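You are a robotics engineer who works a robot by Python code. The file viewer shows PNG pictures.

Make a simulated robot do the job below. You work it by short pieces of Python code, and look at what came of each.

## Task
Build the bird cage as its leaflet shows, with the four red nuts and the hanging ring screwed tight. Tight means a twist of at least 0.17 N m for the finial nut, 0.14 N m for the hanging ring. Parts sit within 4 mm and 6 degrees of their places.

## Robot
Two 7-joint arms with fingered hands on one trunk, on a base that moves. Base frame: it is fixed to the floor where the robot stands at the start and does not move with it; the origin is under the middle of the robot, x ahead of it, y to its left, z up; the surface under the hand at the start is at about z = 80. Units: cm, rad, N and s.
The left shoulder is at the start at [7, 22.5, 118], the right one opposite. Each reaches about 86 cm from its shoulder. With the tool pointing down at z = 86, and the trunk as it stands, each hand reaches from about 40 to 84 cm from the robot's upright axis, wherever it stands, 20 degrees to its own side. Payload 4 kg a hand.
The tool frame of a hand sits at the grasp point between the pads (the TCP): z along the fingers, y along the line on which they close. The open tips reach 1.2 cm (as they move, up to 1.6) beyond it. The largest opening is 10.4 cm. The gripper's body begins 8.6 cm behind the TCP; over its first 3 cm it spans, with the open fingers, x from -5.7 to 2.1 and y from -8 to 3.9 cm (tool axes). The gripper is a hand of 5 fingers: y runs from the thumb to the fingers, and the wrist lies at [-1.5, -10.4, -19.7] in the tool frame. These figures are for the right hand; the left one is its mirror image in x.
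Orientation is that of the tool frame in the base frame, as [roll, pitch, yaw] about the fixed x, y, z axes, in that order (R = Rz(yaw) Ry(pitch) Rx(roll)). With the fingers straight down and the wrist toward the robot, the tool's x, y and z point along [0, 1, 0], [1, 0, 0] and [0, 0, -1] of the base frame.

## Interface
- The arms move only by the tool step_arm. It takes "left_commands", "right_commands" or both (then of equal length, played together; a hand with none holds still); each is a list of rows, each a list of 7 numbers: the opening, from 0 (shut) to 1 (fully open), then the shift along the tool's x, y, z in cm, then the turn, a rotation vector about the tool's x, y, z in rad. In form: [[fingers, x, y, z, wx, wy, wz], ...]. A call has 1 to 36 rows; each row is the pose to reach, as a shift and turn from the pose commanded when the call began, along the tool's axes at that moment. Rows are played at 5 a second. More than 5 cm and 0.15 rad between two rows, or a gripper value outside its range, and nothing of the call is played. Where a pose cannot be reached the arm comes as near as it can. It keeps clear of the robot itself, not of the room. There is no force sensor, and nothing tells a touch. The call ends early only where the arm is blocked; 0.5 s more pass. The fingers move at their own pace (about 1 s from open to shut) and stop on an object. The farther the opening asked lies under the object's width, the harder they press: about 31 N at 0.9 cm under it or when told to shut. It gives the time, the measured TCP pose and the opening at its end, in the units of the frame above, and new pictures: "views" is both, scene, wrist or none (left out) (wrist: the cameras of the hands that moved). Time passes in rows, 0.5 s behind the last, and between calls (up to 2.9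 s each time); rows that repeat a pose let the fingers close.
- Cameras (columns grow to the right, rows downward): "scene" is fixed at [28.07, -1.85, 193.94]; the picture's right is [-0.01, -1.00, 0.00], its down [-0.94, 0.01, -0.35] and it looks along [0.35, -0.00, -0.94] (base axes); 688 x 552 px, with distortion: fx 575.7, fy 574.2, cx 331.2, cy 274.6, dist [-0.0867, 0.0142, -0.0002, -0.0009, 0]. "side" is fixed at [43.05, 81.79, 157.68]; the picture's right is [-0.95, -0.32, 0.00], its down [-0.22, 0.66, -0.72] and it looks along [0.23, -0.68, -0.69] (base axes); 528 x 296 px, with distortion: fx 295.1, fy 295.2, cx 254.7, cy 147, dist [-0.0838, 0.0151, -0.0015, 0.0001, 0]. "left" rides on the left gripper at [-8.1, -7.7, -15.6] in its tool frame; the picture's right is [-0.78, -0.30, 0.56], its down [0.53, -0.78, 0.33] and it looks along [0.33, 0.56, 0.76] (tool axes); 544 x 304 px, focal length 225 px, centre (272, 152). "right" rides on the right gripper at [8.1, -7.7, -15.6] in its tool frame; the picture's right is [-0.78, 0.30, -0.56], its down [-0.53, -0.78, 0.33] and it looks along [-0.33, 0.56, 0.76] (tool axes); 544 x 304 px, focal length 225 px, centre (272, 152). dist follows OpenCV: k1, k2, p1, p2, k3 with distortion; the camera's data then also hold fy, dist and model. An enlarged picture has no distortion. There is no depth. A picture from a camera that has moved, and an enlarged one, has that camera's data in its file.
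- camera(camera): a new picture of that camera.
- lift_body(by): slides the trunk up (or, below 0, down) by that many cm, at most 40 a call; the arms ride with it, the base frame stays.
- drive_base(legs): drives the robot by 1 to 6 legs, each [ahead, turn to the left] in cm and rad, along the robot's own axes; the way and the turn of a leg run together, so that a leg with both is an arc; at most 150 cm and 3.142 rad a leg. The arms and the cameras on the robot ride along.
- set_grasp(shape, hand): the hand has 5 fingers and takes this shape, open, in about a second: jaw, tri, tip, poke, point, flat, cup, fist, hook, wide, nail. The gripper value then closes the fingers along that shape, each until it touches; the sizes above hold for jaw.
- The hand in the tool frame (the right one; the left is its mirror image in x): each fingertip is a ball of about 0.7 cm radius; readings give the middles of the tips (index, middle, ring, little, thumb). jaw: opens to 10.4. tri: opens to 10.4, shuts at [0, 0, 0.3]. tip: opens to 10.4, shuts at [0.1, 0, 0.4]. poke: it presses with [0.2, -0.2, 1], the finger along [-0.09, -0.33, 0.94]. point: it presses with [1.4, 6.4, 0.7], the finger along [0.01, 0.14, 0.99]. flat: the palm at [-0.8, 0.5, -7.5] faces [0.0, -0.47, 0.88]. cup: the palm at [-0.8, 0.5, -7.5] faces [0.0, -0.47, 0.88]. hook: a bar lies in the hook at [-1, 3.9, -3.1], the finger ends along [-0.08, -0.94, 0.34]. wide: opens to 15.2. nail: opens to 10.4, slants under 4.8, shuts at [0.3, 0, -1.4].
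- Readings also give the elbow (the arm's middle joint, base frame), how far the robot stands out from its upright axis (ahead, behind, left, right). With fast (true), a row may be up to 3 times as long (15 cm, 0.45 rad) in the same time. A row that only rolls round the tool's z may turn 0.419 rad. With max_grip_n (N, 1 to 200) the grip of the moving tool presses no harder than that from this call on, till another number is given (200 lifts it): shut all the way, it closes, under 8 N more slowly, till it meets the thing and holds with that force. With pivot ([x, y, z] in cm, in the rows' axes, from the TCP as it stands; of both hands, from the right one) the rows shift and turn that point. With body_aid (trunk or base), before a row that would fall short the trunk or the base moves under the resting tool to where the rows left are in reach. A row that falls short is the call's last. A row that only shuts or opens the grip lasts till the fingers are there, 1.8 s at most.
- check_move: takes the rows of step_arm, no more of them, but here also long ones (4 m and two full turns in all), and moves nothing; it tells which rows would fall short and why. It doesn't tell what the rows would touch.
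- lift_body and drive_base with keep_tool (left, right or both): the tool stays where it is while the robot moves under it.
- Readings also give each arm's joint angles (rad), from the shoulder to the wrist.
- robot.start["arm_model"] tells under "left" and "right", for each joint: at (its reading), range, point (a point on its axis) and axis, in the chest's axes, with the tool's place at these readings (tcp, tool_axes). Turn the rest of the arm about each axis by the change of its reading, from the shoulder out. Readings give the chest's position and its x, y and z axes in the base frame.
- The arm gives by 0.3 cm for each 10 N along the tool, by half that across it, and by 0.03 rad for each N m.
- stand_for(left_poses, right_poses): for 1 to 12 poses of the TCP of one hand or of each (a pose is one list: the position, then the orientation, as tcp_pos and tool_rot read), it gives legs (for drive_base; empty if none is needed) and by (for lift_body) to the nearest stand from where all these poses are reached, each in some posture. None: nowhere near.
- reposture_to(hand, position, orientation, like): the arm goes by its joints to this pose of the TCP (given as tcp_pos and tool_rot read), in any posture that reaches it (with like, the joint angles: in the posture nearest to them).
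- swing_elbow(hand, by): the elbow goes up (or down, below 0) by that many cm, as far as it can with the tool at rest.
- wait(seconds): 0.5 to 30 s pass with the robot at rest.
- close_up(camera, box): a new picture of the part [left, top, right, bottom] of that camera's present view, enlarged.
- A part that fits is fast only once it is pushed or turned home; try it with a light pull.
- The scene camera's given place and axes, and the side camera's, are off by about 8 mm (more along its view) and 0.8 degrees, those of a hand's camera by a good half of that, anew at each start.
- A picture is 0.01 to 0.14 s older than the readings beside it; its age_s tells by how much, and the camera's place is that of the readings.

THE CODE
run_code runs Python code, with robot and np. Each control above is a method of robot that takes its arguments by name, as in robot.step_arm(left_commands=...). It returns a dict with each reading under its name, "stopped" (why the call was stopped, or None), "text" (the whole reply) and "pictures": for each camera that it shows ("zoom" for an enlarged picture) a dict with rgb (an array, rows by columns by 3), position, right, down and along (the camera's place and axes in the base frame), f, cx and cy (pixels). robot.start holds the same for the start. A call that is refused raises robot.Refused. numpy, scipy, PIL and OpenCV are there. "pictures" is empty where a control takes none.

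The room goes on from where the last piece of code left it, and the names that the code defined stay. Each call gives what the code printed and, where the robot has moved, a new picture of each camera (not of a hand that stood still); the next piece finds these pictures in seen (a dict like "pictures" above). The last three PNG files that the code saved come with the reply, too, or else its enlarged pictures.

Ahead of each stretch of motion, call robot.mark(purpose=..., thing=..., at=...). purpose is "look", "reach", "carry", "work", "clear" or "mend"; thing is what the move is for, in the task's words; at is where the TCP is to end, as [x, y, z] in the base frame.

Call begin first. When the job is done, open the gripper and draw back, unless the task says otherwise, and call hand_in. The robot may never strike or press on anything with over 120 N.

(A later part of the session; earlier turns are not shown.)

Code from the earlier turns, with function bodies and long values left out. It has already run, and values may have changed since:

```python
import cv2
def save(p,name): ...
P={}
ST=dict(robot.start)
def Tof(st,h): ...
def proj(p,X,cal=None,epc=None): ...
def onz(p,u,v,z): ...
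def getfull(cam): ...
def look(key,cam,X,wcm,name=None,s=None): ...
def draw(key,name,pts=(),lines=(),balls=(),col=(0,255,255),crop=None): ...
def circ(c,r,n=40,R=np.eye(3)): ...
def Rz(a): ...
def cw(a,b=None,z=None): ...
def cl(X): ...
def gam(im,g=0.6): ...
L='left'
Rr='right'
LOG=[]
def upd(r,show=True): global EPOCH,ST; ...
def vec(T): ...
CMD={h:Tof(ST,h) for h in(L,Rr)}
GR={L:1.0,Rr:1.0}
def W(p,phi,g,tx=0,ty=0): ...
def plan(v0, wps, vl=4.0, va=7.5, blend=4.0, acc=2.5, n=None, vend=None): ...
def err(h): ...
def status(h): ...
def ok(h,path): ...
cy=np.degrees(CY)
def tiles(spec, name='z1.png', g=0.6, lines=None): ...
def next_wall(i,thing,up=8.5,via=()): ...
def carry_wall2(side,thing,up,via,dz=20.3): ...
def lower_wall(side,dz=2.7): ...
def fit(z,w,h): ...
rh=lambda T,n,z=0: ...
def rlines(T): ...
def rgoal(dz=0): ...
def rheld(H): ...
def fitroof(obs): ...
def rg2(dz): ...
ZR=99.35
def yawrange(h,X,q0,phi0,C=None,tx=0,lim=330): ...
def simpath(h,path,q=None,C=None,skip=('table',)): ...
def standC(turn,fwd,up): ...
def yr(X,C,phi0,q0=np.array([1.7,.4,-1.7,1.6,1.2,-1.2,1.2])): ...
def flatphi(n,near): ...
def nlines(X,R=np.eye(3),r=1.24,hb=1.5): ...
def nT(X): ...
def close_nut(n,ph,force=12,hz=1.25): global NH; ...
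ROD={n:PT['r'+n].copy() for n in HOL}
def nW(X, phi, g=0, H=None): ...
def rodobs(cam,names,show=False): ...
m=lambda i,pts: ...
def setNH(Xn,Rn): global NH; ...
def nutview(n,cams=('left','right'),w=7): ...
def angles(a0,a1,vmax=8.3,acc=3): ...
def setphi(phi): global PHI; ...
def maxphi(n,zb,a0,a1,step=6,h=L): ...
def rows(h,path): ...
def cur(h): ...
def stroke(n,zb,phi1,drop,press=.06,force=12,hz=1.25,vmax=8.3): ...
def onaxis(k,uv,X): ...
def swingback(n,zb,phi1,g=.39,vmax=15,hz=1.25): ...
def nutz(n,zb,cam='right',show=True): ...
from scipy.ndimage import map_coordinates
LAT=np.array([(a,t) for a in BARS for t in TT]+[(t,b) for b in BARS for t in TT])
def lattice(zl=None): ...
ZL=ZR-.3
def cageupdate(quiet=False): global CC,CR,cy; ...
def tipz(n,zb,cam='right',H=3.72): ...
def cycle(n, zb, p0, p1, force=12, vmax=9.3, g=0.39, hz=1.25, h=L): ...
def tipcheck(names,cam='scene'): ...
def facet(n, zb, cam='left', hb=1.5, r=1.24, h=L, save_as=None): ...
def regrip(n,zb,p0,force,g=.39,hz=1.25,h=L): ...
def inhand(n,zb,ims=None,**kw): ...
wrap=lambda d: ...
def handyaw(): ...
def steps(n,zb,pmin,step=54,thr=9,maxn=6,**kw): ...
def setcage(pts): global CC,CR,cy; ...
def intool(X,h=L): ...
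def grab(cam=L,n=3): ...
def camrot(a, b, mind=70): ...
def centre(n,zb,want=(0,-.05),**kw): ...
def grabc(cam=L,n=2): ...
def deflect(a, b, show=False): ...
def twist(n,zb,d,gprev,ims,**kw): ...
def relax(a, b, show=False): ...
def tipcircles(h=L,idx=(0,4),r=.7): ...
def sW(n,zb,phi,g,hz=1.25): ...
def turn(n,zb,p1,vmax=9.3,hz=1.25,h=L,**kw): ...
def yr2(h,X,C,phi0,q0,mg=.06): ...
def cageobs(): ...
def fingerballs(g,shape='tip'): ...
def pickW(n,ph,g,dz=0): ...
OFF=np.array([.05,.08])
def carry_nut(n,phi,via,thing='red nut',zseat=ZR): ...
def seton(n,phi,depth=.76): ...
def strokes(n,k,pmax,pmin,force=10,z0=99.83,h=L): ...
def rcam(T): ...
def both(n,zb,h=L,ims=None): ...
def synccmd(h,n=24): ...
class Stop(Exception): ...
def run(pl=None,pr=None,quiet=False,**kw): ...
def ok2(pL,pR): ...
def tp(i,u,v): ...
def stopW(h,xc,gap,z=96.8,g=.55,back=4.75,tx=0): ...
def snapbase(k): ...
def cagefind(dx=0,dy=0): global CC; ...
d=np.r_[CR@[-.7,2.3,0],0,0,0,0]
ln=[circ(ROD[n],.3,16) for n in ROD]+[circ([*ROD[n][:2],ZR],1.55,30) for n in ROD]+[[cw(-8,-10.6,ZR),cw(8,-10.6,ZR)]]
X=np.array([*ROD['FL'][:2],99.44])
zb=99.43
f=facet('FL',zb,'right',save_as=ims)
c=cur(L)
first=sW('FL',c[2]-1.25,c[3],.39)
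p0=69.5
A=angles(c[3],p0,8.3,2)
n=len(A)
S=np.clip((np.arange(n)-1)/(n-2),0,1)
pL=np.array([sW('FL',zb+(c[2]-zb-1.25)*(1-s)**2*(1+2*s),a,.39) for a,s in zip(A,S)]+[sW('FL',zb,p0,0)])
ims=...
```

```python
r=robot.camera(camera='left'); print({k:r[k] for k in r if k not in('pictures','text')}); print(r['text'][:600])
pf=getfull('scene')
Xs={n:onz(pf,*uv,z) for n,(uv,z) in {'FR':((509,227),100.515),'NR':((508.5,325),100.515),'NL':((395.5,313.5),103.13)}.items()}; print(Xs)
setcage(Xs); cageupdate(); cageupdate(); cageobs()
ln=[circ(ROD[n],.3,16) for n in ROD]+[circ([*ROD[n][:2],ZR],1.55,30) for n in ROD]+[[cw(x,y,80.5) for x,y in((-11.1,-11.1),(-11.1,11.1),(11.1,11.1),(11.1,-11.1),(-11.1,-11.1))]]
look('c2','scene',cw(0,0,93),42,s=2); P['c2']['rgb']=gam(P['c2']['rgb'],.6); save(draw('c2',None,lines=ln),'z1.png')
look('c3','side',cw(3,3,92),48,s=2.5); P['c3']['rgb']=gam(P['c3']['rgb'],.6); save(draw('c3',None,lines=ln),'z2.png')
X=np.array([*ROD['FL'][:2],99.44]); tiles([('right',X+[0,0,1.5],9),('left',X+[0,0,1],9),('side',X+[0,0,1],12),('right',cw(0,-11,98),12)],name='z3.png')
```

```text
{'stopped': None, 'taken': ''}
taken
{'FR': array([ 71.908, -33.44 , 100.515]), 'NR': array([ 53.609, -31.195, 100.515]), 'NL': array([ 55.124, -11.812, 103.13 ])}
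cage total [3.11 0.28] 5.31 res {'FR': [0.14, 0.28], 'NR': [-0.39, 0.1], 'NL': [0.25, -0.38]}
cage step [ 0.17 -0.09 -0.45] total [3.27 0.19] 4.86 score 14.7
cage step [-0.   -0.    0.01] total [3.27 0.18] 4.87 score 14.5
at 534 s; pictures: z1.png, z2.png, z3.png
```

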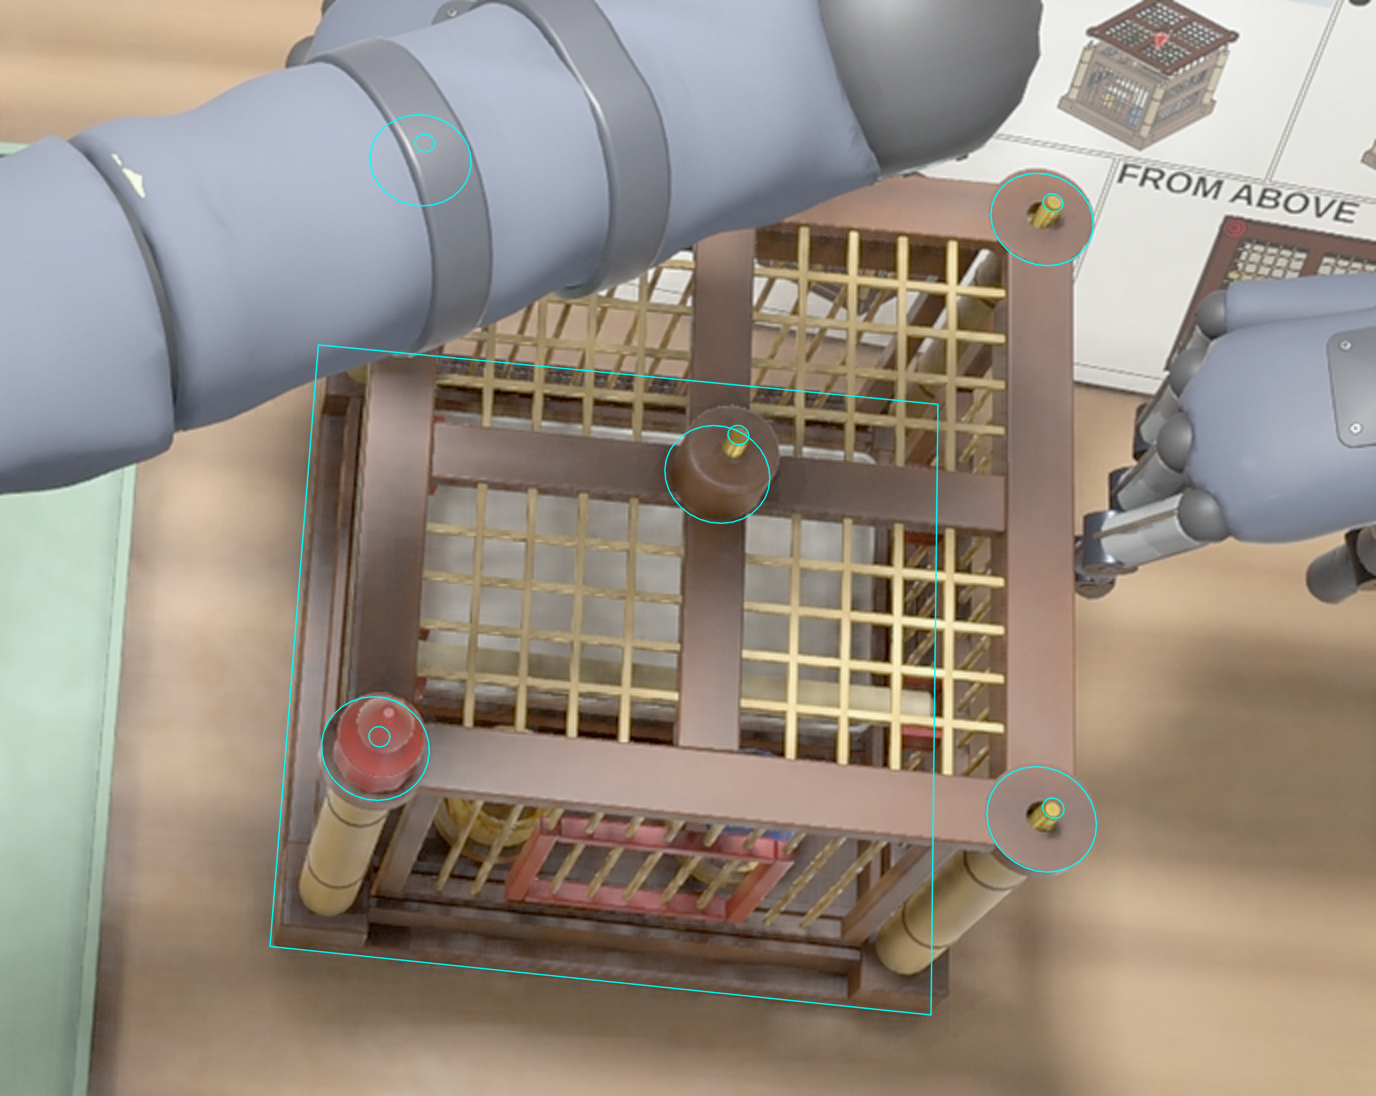

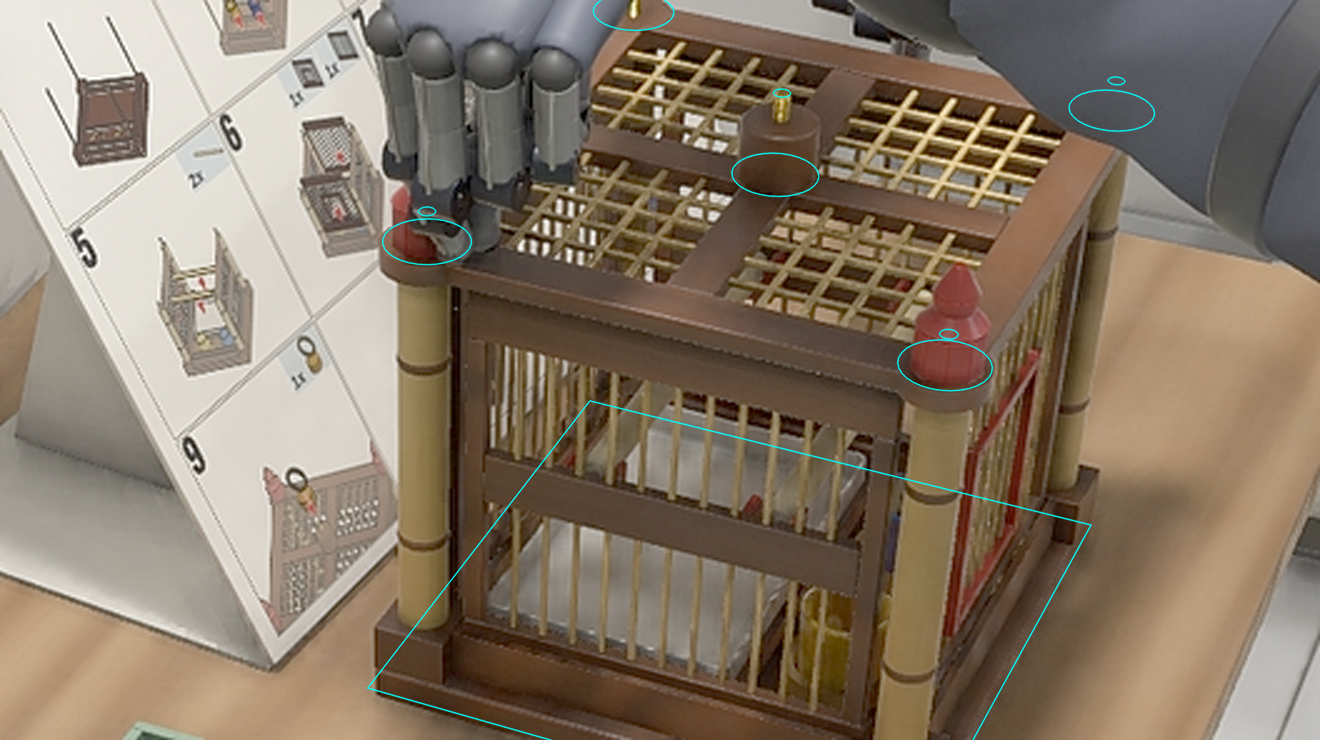

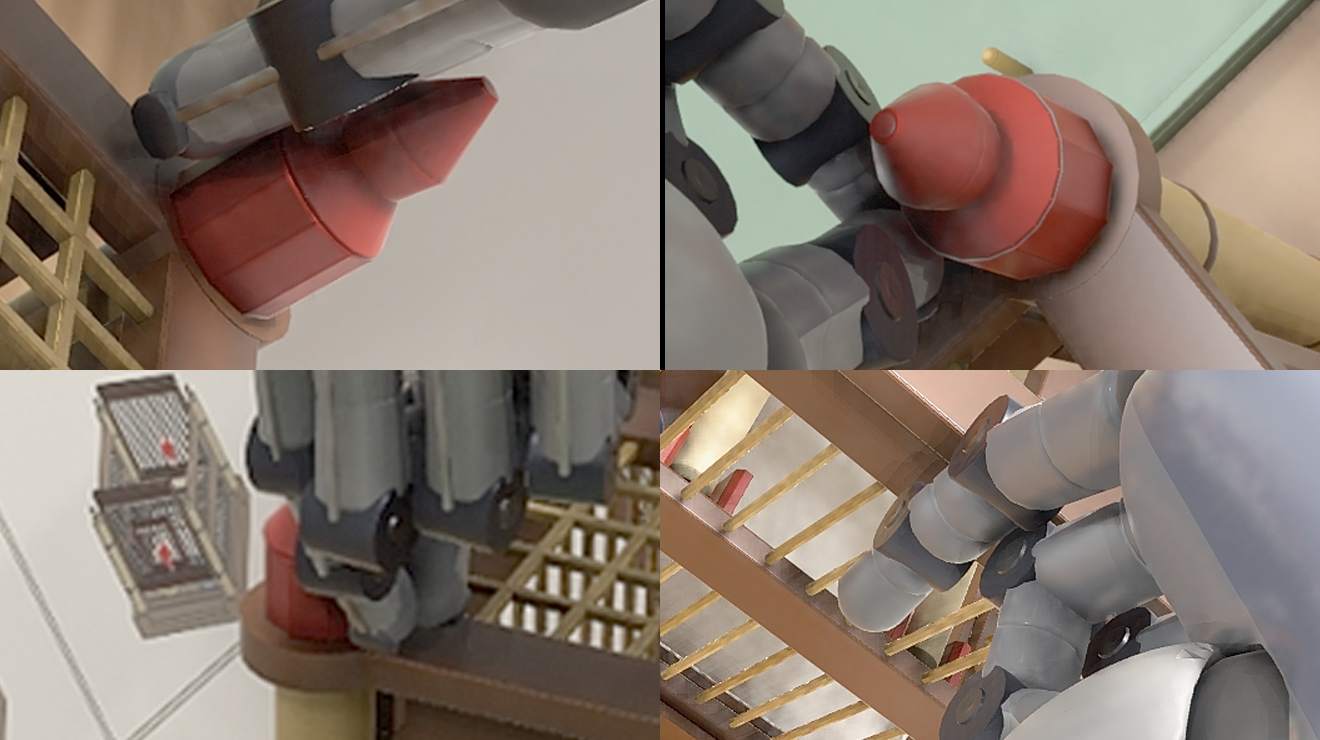

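```python
r=upd(robot.wait(seconds=.5)); status(L); status(Rr); print(ST['left_fingertips'],ST['right_fingertips'],ST['right_opening'])
print((np.linalg.inv(CMD[L])@[*ROD['FL'],1]).round(2),ROD['FL'])
for l in LOG[-32:]:
    print(l['time_s'],vec(Tof(l,L)).round(2).tolist(),l['left_opening'],l['left_fingertips'][0],l['left_fingertips'][4],l['chest position'][2])
print(robot.start['text'][:3000] if 'text' in robot.start else robot.start.keys())
```

```text
left t=534.5 tcp [ 72.68 -13.98 100.74  69.17   0.02   0.11] err [-0.09 -0.06  0.06  0.02  0.12 -0.33] open 0.01 elbow [53.62, 4.39, 124.22] q [1.787, -0.065, -1.946, 0.873, 1.536, -1.888, 2.334] chest z 117.68
right t=534.5 tcp [ 61.63 -38.25  96.85  88.08  -0.21   0.06] err [-0.08 -0.11  0.05  0.21  0.05 -0.09] open 5.68 elbow [32.09, -50.33, 113.79] q [1.412, 0.627, -1.295, 1.072, 2.011, -1.559, -1.393] chest z 117.68
[[-0.19, 0.53, 0.38], [0.96, -0.25, -5.62], [2.43, -0.57, -6.36], [3.7, -0.6, -6.91], [0.07, -0.31, 0.16]] [[0.12, 3.68, 0.38], [-0.86, -0.39, -4.69], [-2.48, -0.69, -5.52], [-3.71, -0.82, -6.21], [-0.03, -3.71, 0.33]] 5.68
[-1.7   0.    0.16  1.  ] [ 74.365 -14.514 100.518]
409.0 [52.34, -9.84, 100.63, -123.69, -0.26, 0.23] 1.1 [-0.11, 1.11, 0.44] [-0.45, -1.19, 0.12] 117.54
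410.6 [52.21, -9.79, 100.56, -123.86, -0.26, -0.11] 4.39 [-0.05, 2.86, 0.37] [-0.03, -3.04, 0.29] 117.53
415.1 [68.02, 25.91, 86.03, -12.42, -0.03, -0.23] 3.76 [0.02, 2.62, 0.47] [-0.02, -2.69, 0.26] 117.42
419.4 [67.93, 26.06, 82.01, 59.77, 0.21, -0.17] 1.88 [0.05, 1.49, 0.4] [0.01, -1.76, 0.33] 117.41
423.7 [70.16, -13.21, 102.45, 71.8, 0.32, -0.11] 1.83 [0.05, 1.49, 0.4] [0.01, -1.76, 0.33] 117.44
425.5 [70.09, -13.22, 100.85, 71.86, -0.09, 0.06] 1.82 [0.05, 1.49, 0.4] [0.01, -1.76, 0.33] 117.49
431.8 [70.12, -13.58, 101.01, -149.93, -0.38, 0.4] 1.82 [-0.02, 1.37, 0.41] [-0.06, -1.79, 0.28] 117.88
438.5 [70.14, -13.38, 100.96, 75.41, 0.03, 0.06] 1.79 [0.09, 1.54, 0.42] [-0.01, -1.72, 0.22] 117.78
444.4 [70.17, -13.55, 100.96, -159.9, -0.61, 0.57] 1.65 [0.09, 1.54, 0.42] [-0.03, -1.87, 0.3] 117.95
451.5 [69.98, -13.07, 100.84, 98.63, 0.09, 0.06] 1.94 [0.09, 1.54, 0.42] [0.0, -1.91, 0.32] 117.68
457.8 [70.16, -13.55, 100.9, -148.16, -0.26, 0.23] 1.84 [-0.19, 1.54, 0.45] [-0.05, -1.91, 0.31] 118.07
464.9 [69.88, -13.0, 100.74, 102.01, -0.15, 0.06] 1.94 [-0.14, 1.41, 0.4] [0.02, -1.92, 0.32] 117.87
471.4 [70.01, -13.15, 100.87, -148.16, -0.44, -0.06] 2.0 [-0.1, 1.54, 0.43] [0.03, -1.78, 0.34] 118.2
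478.1 [69.84, -12.85, 100.8, 74.27, 0.03, 0.23] 2.0 [0.0, 1.52, 0.43] [0.03, -1.78, 0.34] 117.95
484.0 [69.91, -13.24, 100.78, -148.38, -0.38, -0.06] 1.74 [-0.05, 1.36, 0.37] [0.03, -1.88, 0.27] 118.24
490.3 [69.85, -12.72, 100.69, 69.97, -0.03, -0.06] 1.69 [-0.01, 1.39, 0.45] [0.03, -1.88, 0.27] 117.93
495.7 [69.95, -13.26, 100.55, -139.9, -0.03, -0.06] 1.53 [-0.01, 1.33, 0.39] [0.01, -1.83, 0.37] 117.68
496.6 [69.95, -13.25, 100.54, -139.9, -0.15, 0.0] 1.53 [-0.01, 1.33, 0.39] [0.01, -1.83, 0.37] 117.68
500.7 [69.96, -13.21, 100.53, -139.96, -0.21, 0.0] 1.47 [-0.03, 1.33, 0.39] [0.01, -1.83, 0.37] 118.03
504.4 [69.77, -12.86, 100.74, 62.29, 0.09, 0.0] 4.1 [0.01, 2.79, 0.51] [0.01, -2.78, 0.38] 117.88
505.7 [69.97, -12.87, 100.79, 62.12, -0.03, -0.11] 4.11 [0.01, 2.79, 0.51] [0.01, -2.78, 0.38] 117.87
506.6 [69.84, -12.77, 100.78, 62.12, 0.09, -0.11] 4.11 [0.01, 2.79, 0.51] [0.01, -2.78, 0.38] 117.95
507.3 [69.64, -12.73, 100.82, 62.12, 0.09, -0.17] 3.22 [-0.05, 2.24, 0.32] [-0.04, -2.34, 0.33] 117.86
511.4 [69.86, -12.86, 100.63, -41.81, -0.32, -0.11] 0.02 [-0.24, 0.33, 0.38] [0.1, -0.63, 0.39] 117.78
516.5 [72.34, -15.03, 104.85, -35.05, 0.26, -0.0] 3.56 [0.0, 2.67, 0.42] [-0.07, -2.74, 0.31] 117.88
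518.1 [72.07, -14.87, 100.73, -35.05, 0.26, 0.11] 3.87 [0.0, 2.67, 0.42] [-0.03, -2.87, 0.3] 117.97
519.8 [71.93, -14.78, 100.71, -34.94, 0.03, 0.11] 3.88 [0.0, 2.67, 0.42] [-0.03, -2.87, 0.3] 117.96
524.7 [72.73, -14.24, 105.06, -27.15, 0.21, 0.06] 3.87 [0.0, 2.67, 0.42] [-0.03, -2.87, 0.3] 117.71
526.4 [72.54, -14.36, 105.0, -27.15, 0.21, 0.06] 3.88 [0.0, 2.67, 0.42] [-0.03, -2.87, 0.3] 118.17
528.1 [72.53, -14.36, 105.04, -27.15, 0.09, 0.06] 3.88 [0.0, 2.67, 0.42] [-0.03, -2.87, 0.3] 118.17
532.7 [72.67, -13.8, 101.01, 69.28, -0.09, 0.0] 0.65 [-0.12, 1.3, 0.52] [-0.06, -1.57, 0.4] 117.83
534.5 [72.68, -13.98, 100.74, 69.17, 0.02, 0.11] 0.01 [-0.19, 0.53, 0.38] [0.07, -0.31, 0.16] 117.68
time_s: 0.0
left_tcp_pos: [52.78, 30.81, 111.86]
left_tool_rot: [3.141, -0.001, 1.572]
left_opening: 10.38
left_shape: jaw
left_fingertips: [[-0.62, 5.77, 0.29], [1.07, 5.92, 0.41], [2.86, 5.99, 0.07], [4.33, 5.67, -1.84], [0.14, -5.87, 0.21]]
left_joint angles: [1.112, 0.929, -0.489, 1.958, 1.059, -1.833, 0.621]
left_elbow: [26.27, 48.45, 110.46]
right_tcp_pos: [56.1, -19.54, 114.34]
right_tool_rot: [3.141, 0.001, 1.571]
right_opening: 10.34
right_shape: jaw
right_fingertips: [[0.64, 5.81, 0.31], [-1.07, 5.9, 0.41], [-2.81, 5.89, -0.02], [-4.28, 5.71, -1.78], [-0.08, -5.91, 0.27]]
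right_joint angles: [1.518, 0.754, -0.976, 1.843, -2.028, 1.761, -2.246]
right_elbow: [32.2, -44.15, 117.93]
trunk travel left (down, up): [-67.5, 26.5]
robot x, y, heading: [-0.18, 0.05, 0.001]
stands out: [63.7, 27.0, 56.5, 51.8]
chest position: [0.01, 0.09, 118.0]
chest axes: [[1.0, 0.0, -0.0002], [0.0, 1.0, 0.0], [0.0002, 0.0, 1.0]]
at 534 s; pictures: scene, side
```

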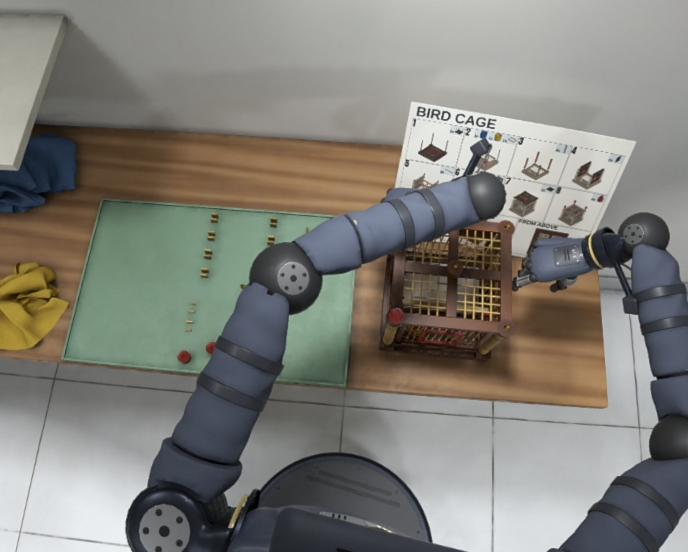

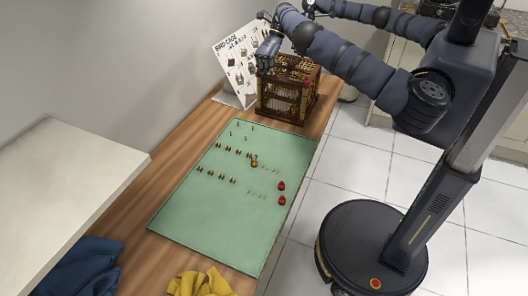

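```python
robot.mark(purpose='mend',thing='red nut',at=[float(ROD['FL'][0]),float(ROD['FL'][1]),100.7])
zb=99.44; c=cur(L); o=c.copy(); o[6]=.39; v=sW('FL',zb,62,.39)
pL=np.array([o,o+(v-o)*.3,o+(v-o)*.75,v])
if ok(L,pL):
    run(pL,max_grip_n=200); print(ST['left_fingertips']); cageupdate(); ims=[]; both('FL',zb,ims=ims)
    X=np.array([*ROD['FL'][:2],zb]); tiles([('right',X+[0,0,1.5],9),('left',X+[0,0,1],9),('side',X+[0,0,1],12),('right',cw(0,-11,98),12)],lines=nlines(X)+[circ([*X[:2],ZR],1.55,40)]); save(np.hstack(ims),'z2.png')
```

```text
left t=536.5 tcp [ 74.17 -14.36 100.81  61.72   0.09   0.34] err [-0.19  0.06  0.12  0.08  0.35 -0.28] open 3.71 elbow [54.15, 4.66, 123.3] q [1.756, -0.058, -1.88, 0.848, 1.412, -1.861, 2.187] chest z 117.81
[[-0.08, 2.83, 0.46], [0.9, -0.44, -4.82], [2.56, -0.65, -5.5], [3.7, -0.75, -6.19], [0.02, -2.8, 0.27]]
cage step [ 0.01 -0.   -0.03] total [3.28 0.18] 4.85 score 15.4
phi 62 own (np.float64(0.9), np.float64(0.35), [0.13, 0.05]) other (np.float64(32.3), np.float64(0.23), [-0.25, -0.33]) inhand 10.9 6.3 err [-0.19  0.06  0.12  0.08  0.35 -0.28] [[-0.08, 2.83], [0.02, -2.8]]
at 536 s; pictures: scene, left, side, z1.png, z2.png
```

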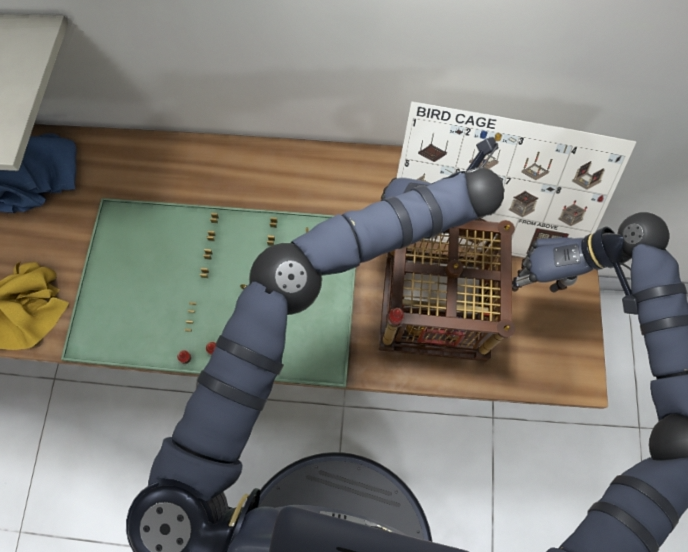

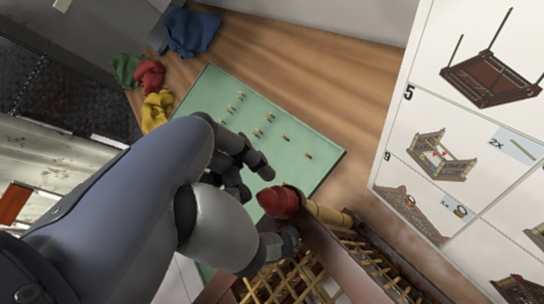

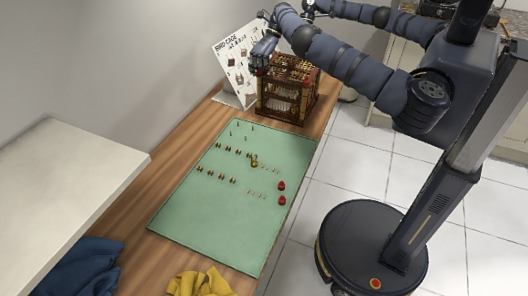

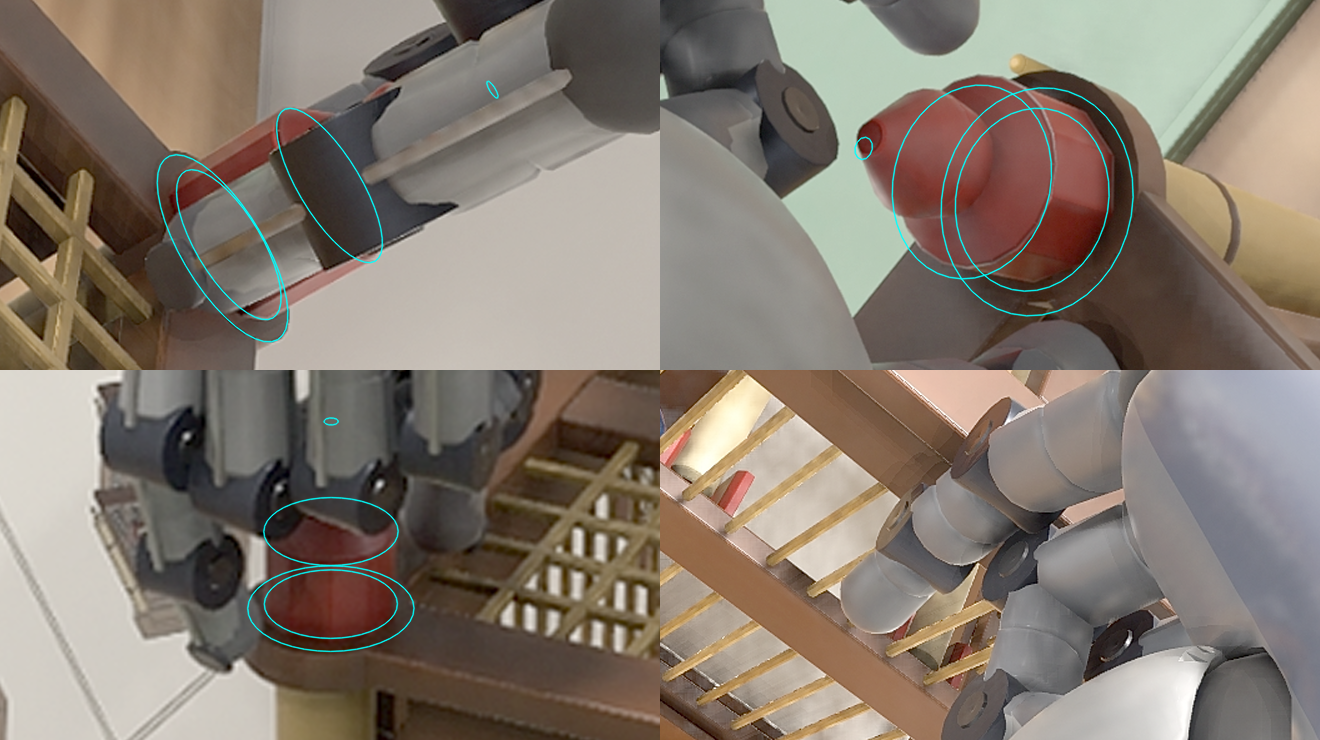

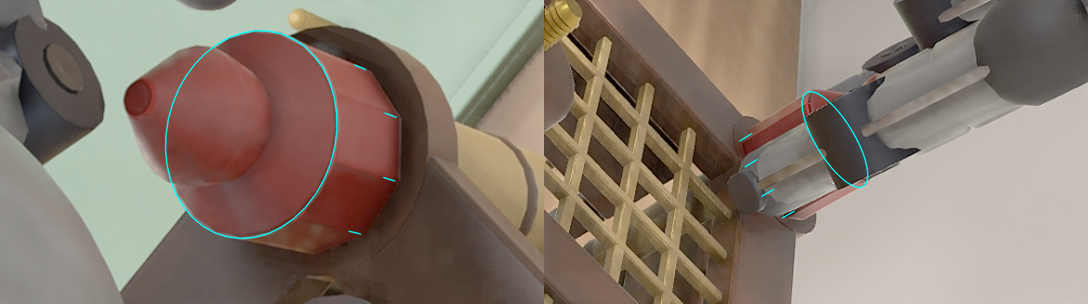

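```python
robot.mark(purpose='work',thing='red nut',at=[float(ROD['FL'][0]),float(ROD['FL'][1]),100.7])
def rep(h=L): print('t',ST['time_s'],'phi',round(cur(h)[3],1),'ask',round(GR[h]*10.4,2),'open',ST[h+'_opening'],'tips',ST[h+'_fingertips'][0],ST[h+'_fingertips'][4],'mid',ST[h+'_fingertips'][1][2],'errL',err(L).round(2),'errR',err(Rr).round(2),'Ridx',ST[(Rr if h==L else L)+'_fingertips'][0])
g=1.95/10.4
run(pl=[sW('FL',zb,56,.33),sW('FL',zb,55,g),sW('FL',zb,55,g)],quiet=True); rep(); cageupdate()
X=np.array([*ROD['FL'][:2],zb]); tiles([('right',X+[0,0,1.5],9),('left',X+[0,0,1],7)],lines=nlines(X))
```

```text
t 537.5 phi 55.0 ask 1.95 open 2.49 tips [-0.07, 1.68, 0.42] [-0.09, -1.88, 0.17] mid -4.71 errL [-0.07  0.08 -0.01  0.16  0.38 -0.21] errR [-0.08 -0.03 -0.1   0.21  0.17 -0.09] Ridx [0.12, 3.68, 0.38]
cage step [ 0.   -0.    0.01] total [3.28 0.18] 4.86 score 15.9
at 537 s; pictures: scene, left, side, z1.png
```

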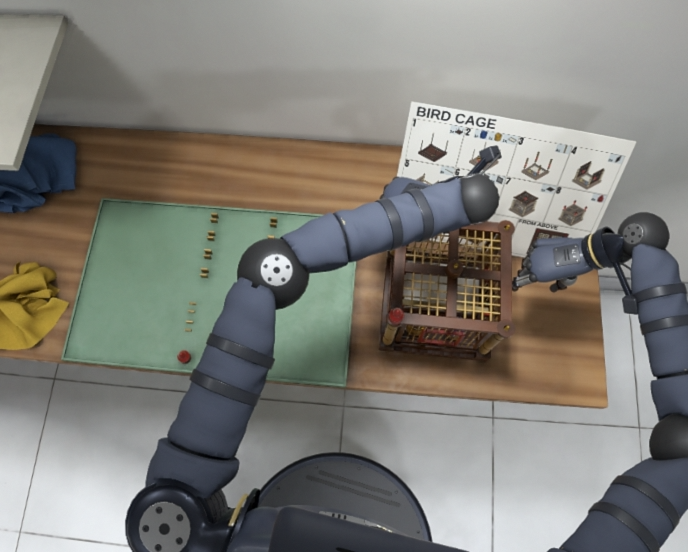

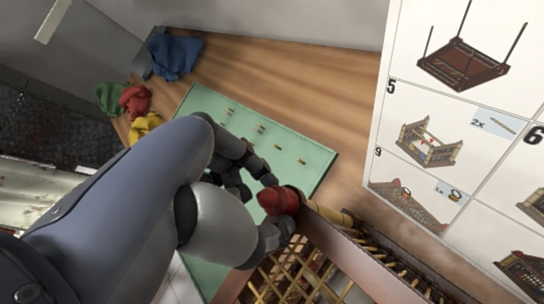

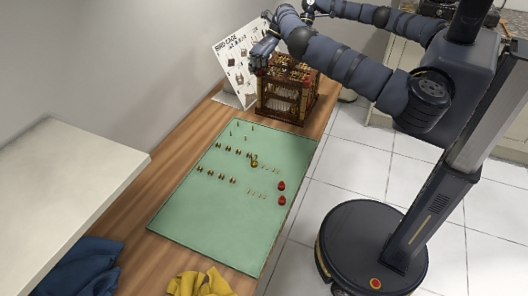

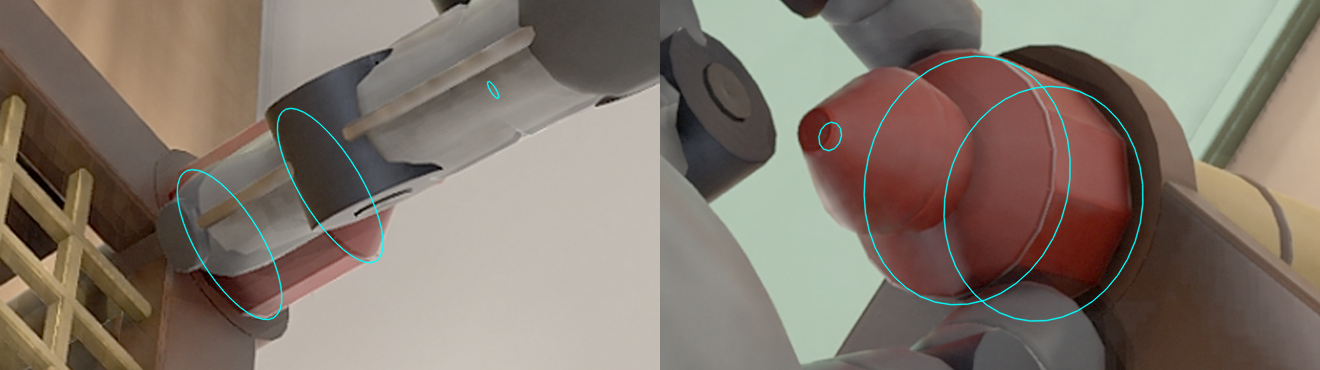

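```python
run(pl=[sW('FL',zb,a,g) for a in angles(55,-35,9.3)],quiet=True); rep(); cageupdate(); ims=[]; both('FL',zb,ims=ims); save(np.hstack(ims),'z1.png')
```

```text
t 540.6 phi -35.0 ask 1.95 open 1.88 tips [-0.05, 1.67, 0.35] [-0.04, -1.79, 0.22] mid -4.8 errL [ 0.1   0.19  0.02  0.02 -0.27  0.06] errR [-0.15 -0.15  0.25  1.01 -0.09 -0.15] Ridx [0.13, 3.19, 0.41]
cage step [-0.82 -0.54 -6.6 ] total [ 2.45 -0.36] -1.74 score 22.6
phi -35 own (np.float64(33.3), np.float64(0.31), [0.02, -0.17]) other (np.float64(31.0), np.float64(0.48), [0.24, -0.12]) inhand 32.3 30.0 err [ 0.1   0.19  0.02  0.02 -0.27  0.06] [[-0.05, 1.67], [-0.04, -1.79]]
at 542 s; pictures: scene, right, left, side, z1.png
```

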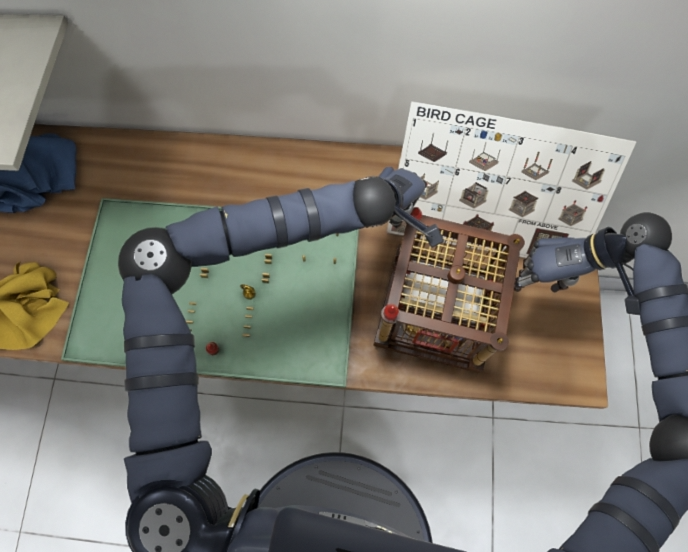

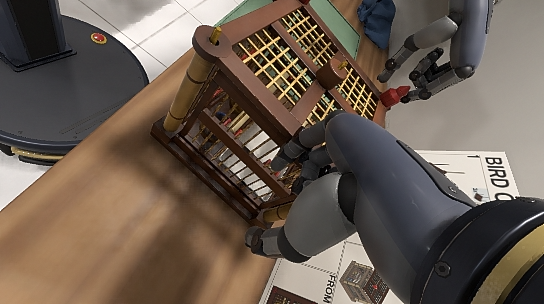

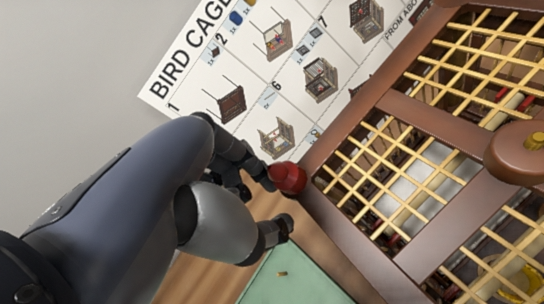

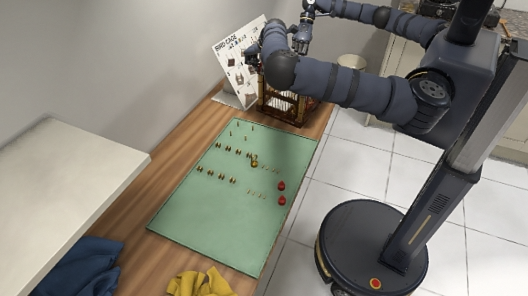

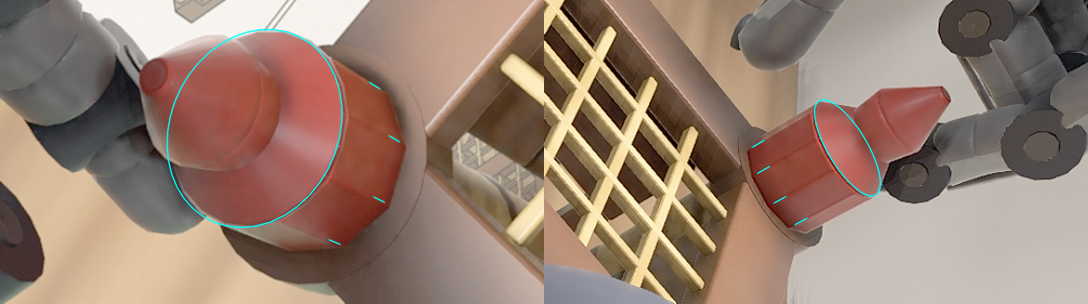

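```python
cageupdate(); cageobs(); print(ROD['FL'],cy,(np.linalg.inv(CMD[L])@[*ROD['FL'],1]).round(2),cl(CMD[Rr][:3,3]).round(2))
def offW(n,zb,phi,g,e=0,h=L,hz=1.25):
    # pinch line shifted by e along the tool's +x (the nut then sits e toward the drag side)
    a=np.radians(phi); ox=(OFF[0] if h==L else -OFF[0])+e
    return W([*(ROD[n][:2]+ox*np.array([-np.sin(a),np.cos(a)])+OFF[1]*np.array([np.cos(a),np.sin(a)])),zb+hz],phi,g)
c=cur(Rr); a=c.copy(); a[:2]-=.9*CR[:2,1]; v=stopW(Rr,6,.45,z=95.1,g=.3,back=4.3); b=stopW(Rr,4.5,1.3,z=95.6,g=.33,back=4.3)
pR=plan(c,[a,b,v],vl=1.6,va=4,blend=.8)
zb=99.41; c=cur(L); o=c.copy(); o[6]=.39; vL=offW('FL',zb,-22,.39,0,hz=1.3); pL=np.vstack([[o,o],plan(o,[vL],vl=.6,va=4,n=len(pR)-2)])
print(pR.round(1)); print(simpath(Rr,pR)); print(ok2(pL,pR))
```

```text
cage step [-0.01 -0.11 -0.28] total [ 2.44 -0.47] -2.03 score 9.1
[ 74.446 -16.477 100.518] -13.543369268325732 [-1.61  1.1   0.17  1.  ] [  2.09 -14.65  96.8 ]
[[ 61.6 -38.6  96.8  88.2   0.    0.    0.5]
 [ 61.9 -39.2  96.6  85.9   0.    0.    0.5]
 [ 62.6 -39.6  96.2  82.1   0.    0.    0.4]
 [ 63.3 -40.   95.8  78.4   0.    0.    0.4]
 [ 64.4 -40.   95.4  76.5   0.    0.    0.3]
 [ 65.1 -39.8  95.2  76.5   0.    0.    0.3]
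 [ 65.4 -39.7  95.1  76.5   0.    0.    0.3]]
(array([ 1.374,  0.555, -1.228,  0.91 ,  1.917, -1.488, -1.321]), (np.float64(0.44), 6, 0), np.float64(0.0), np.float64(0.05))
True
at 546 s; pictures: scene, side, 3303_zoom.png
```

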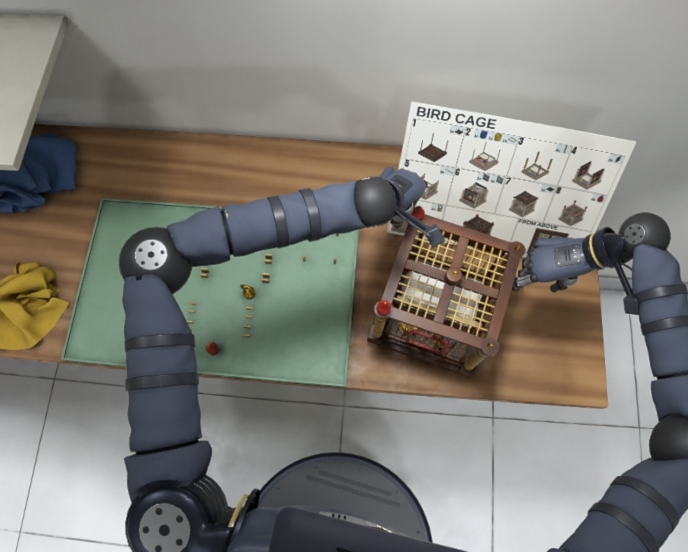

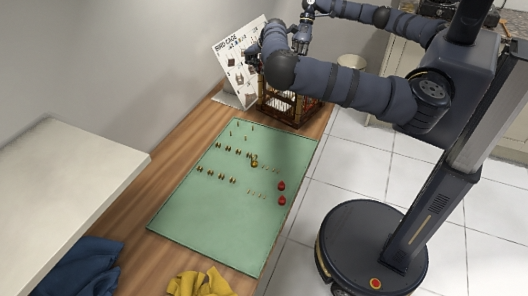

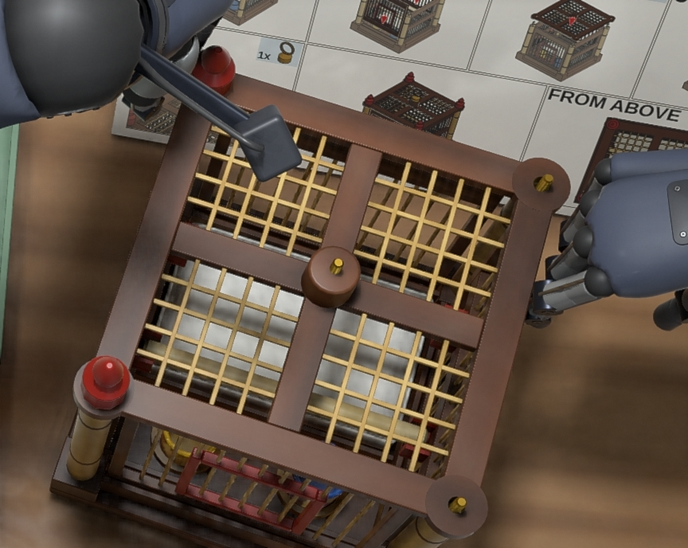

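```python
def refind(dw=12,dxy=3,quiet=False):
    # wide search of the roof lattice
    global CC,cy,CR
    look('c1','scene',cw(0,0,ZR),44,s=1); im=gam(P['c1']['rgb'],.6).astype('f4')
    Y=np.clip((im[...,0]+im[...,1])/2-im[...,2]-25,0,45)*(im[...,1]>140); Y=cv2.GaussianBlur(Y,(0,0),1.8); best=[]
    g=np.arange(-dxy,dxy+.01,.2); G=np.stack(np.meshgrid(g,g),-1).reshape(-1,2); La=LAT[::max(1,len(LAT)//500)]
    for w in np.arange(-dw,dw+.1,1.):
        B=La@Rz(np.radians(cy+w))[:2,:2].T+CC[:2]; Pw=np.concatenate([(G[:,None]+B[None]).reshape(-1,2),np.full((len(G)*len(B),1),ZL)],1); uv=proj('c1',Pw)-.5
        s=map_coordinates(Y,[uv[:,1],uv[:,0]],order=1).reshape(len(G),-1).mean(1); i=s.argmax(); best.append((s[i],w,*G[i]))
    s,w,x,y=max(best); CC=CC+[x,y,0]; cy+=w; CR=Rz(np.radians(cy)); cageupdate(quiet); cageobs()
refind(); print(ROD,cy,(np.linalg.inv(CMD[L])@[*ROD['FL'],1]).round(2),cl(CMD[Rr][:3,3]).round(2))
def cageview(name='z1.png'):
    ln=[circ(ROD[n],.3,16) for n in ROD]+[circ([*ROD[n][:2],ZR],1.55,30) for n in ROD]+[[cw(x,y,80.5) for x,y in((-11.1,-11.1),(-11.1,11.1),(11.1,11.1),(11.1,-11.1),(-11.1,-11.1))]]
    look('c2','scene',cw(0,0,93),46,s=1.6); P['c2']['rgb']=gam(P['c2']['rgb'],.6); save(draw('c2',None,lines=ln),name)
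cageview()
```

```text
cage step [ 0.    0.02 -0.41] total [1.84 0.75] -11.43 score 22.6
{'FL': array([ 74.829, -17.198, 100.518]), 'FR': array([ 67.41 , -34.621, 100.515]), 'NL': array([ 57.482,  -9.74 , 100.518]), 'NR': array([ 49.969, -27.219, 100.517]), 'C': array([ 62.516, -22.18 , 102.505])} -22.950651855500375 [-1.98  1.83  0.17  1.  ] [  5.48 -15.01  96.8 ]
at 548 s; pictures: z1.png
```

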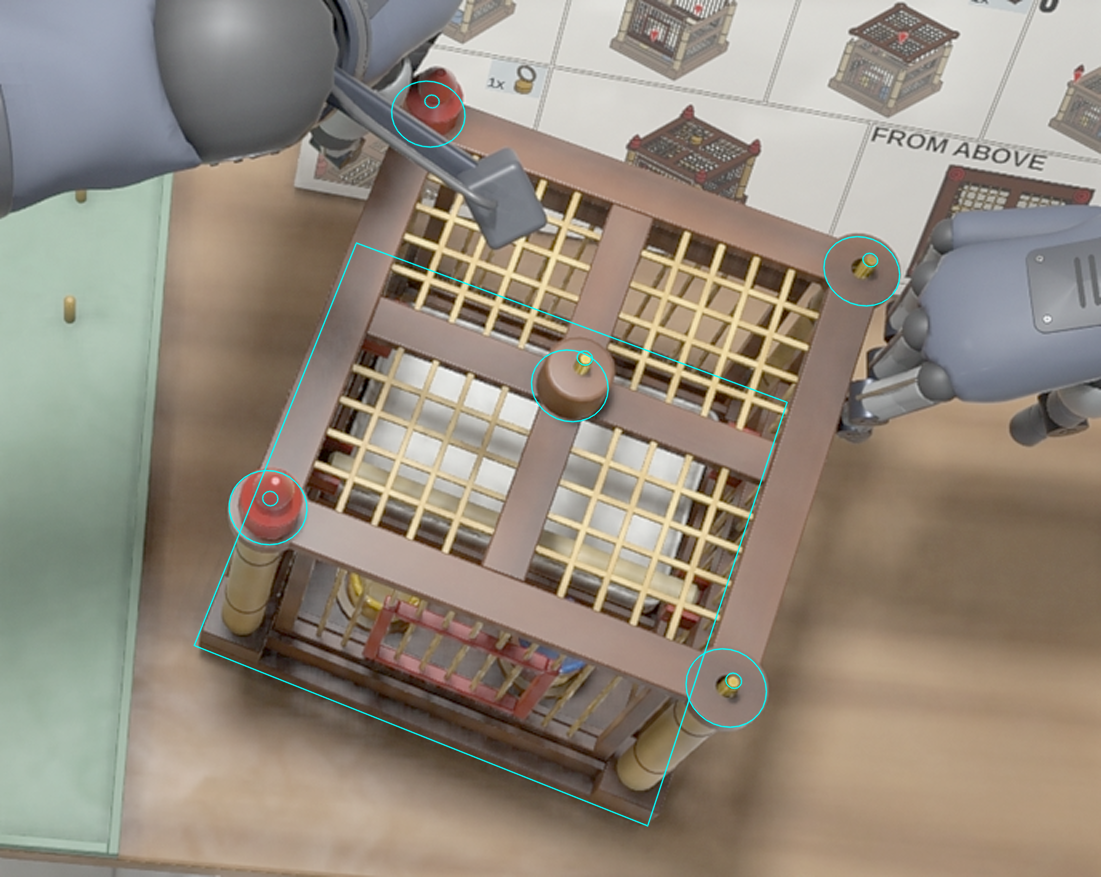

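```python
cageupdate(); cageupdate()
r=upd(robot.wait(seconds=.5)); rep(); cageupdate(); print(ST['right_fingertips'][0],ST['chest position'])
X=np.array([*ROD['FL'][:2],99.41]); tiles([('right',X+[0,0,1.5],9),('left',X+[0,0,1],9),('scene',cw(5,-11,99),14),('right',cw(4,-11,98),14)],lines=nlines(X))
```

```text
cage step [-0. -0.  0.] total [1.84 0.75] -11.43 score 22.5
cage step [0. 0. 0.] total [1.84 0.75] -11.43 score 22.6
t 548.9 phi -35.0 ask 1.95 open 1.88 tips [-0.05, 1.67, 0.35] [-0.04, -1.79, 0.22] mid -4.78 errL [-0.04  0.12  0.11 -0.07  0.01  0.  ] errR [-0.02  0.05  0.08  0.38  0.05  0.02] Ridx [0.02, 3.54, 0.5]
cage step [0. 0. 0.] total [1.84 0.75] -11.43 score 22.5
[0.02, 3.54, 0.5] [10.8, -1.66, 117.81]
at 549 s; pictures: scene, side, z1.png
```

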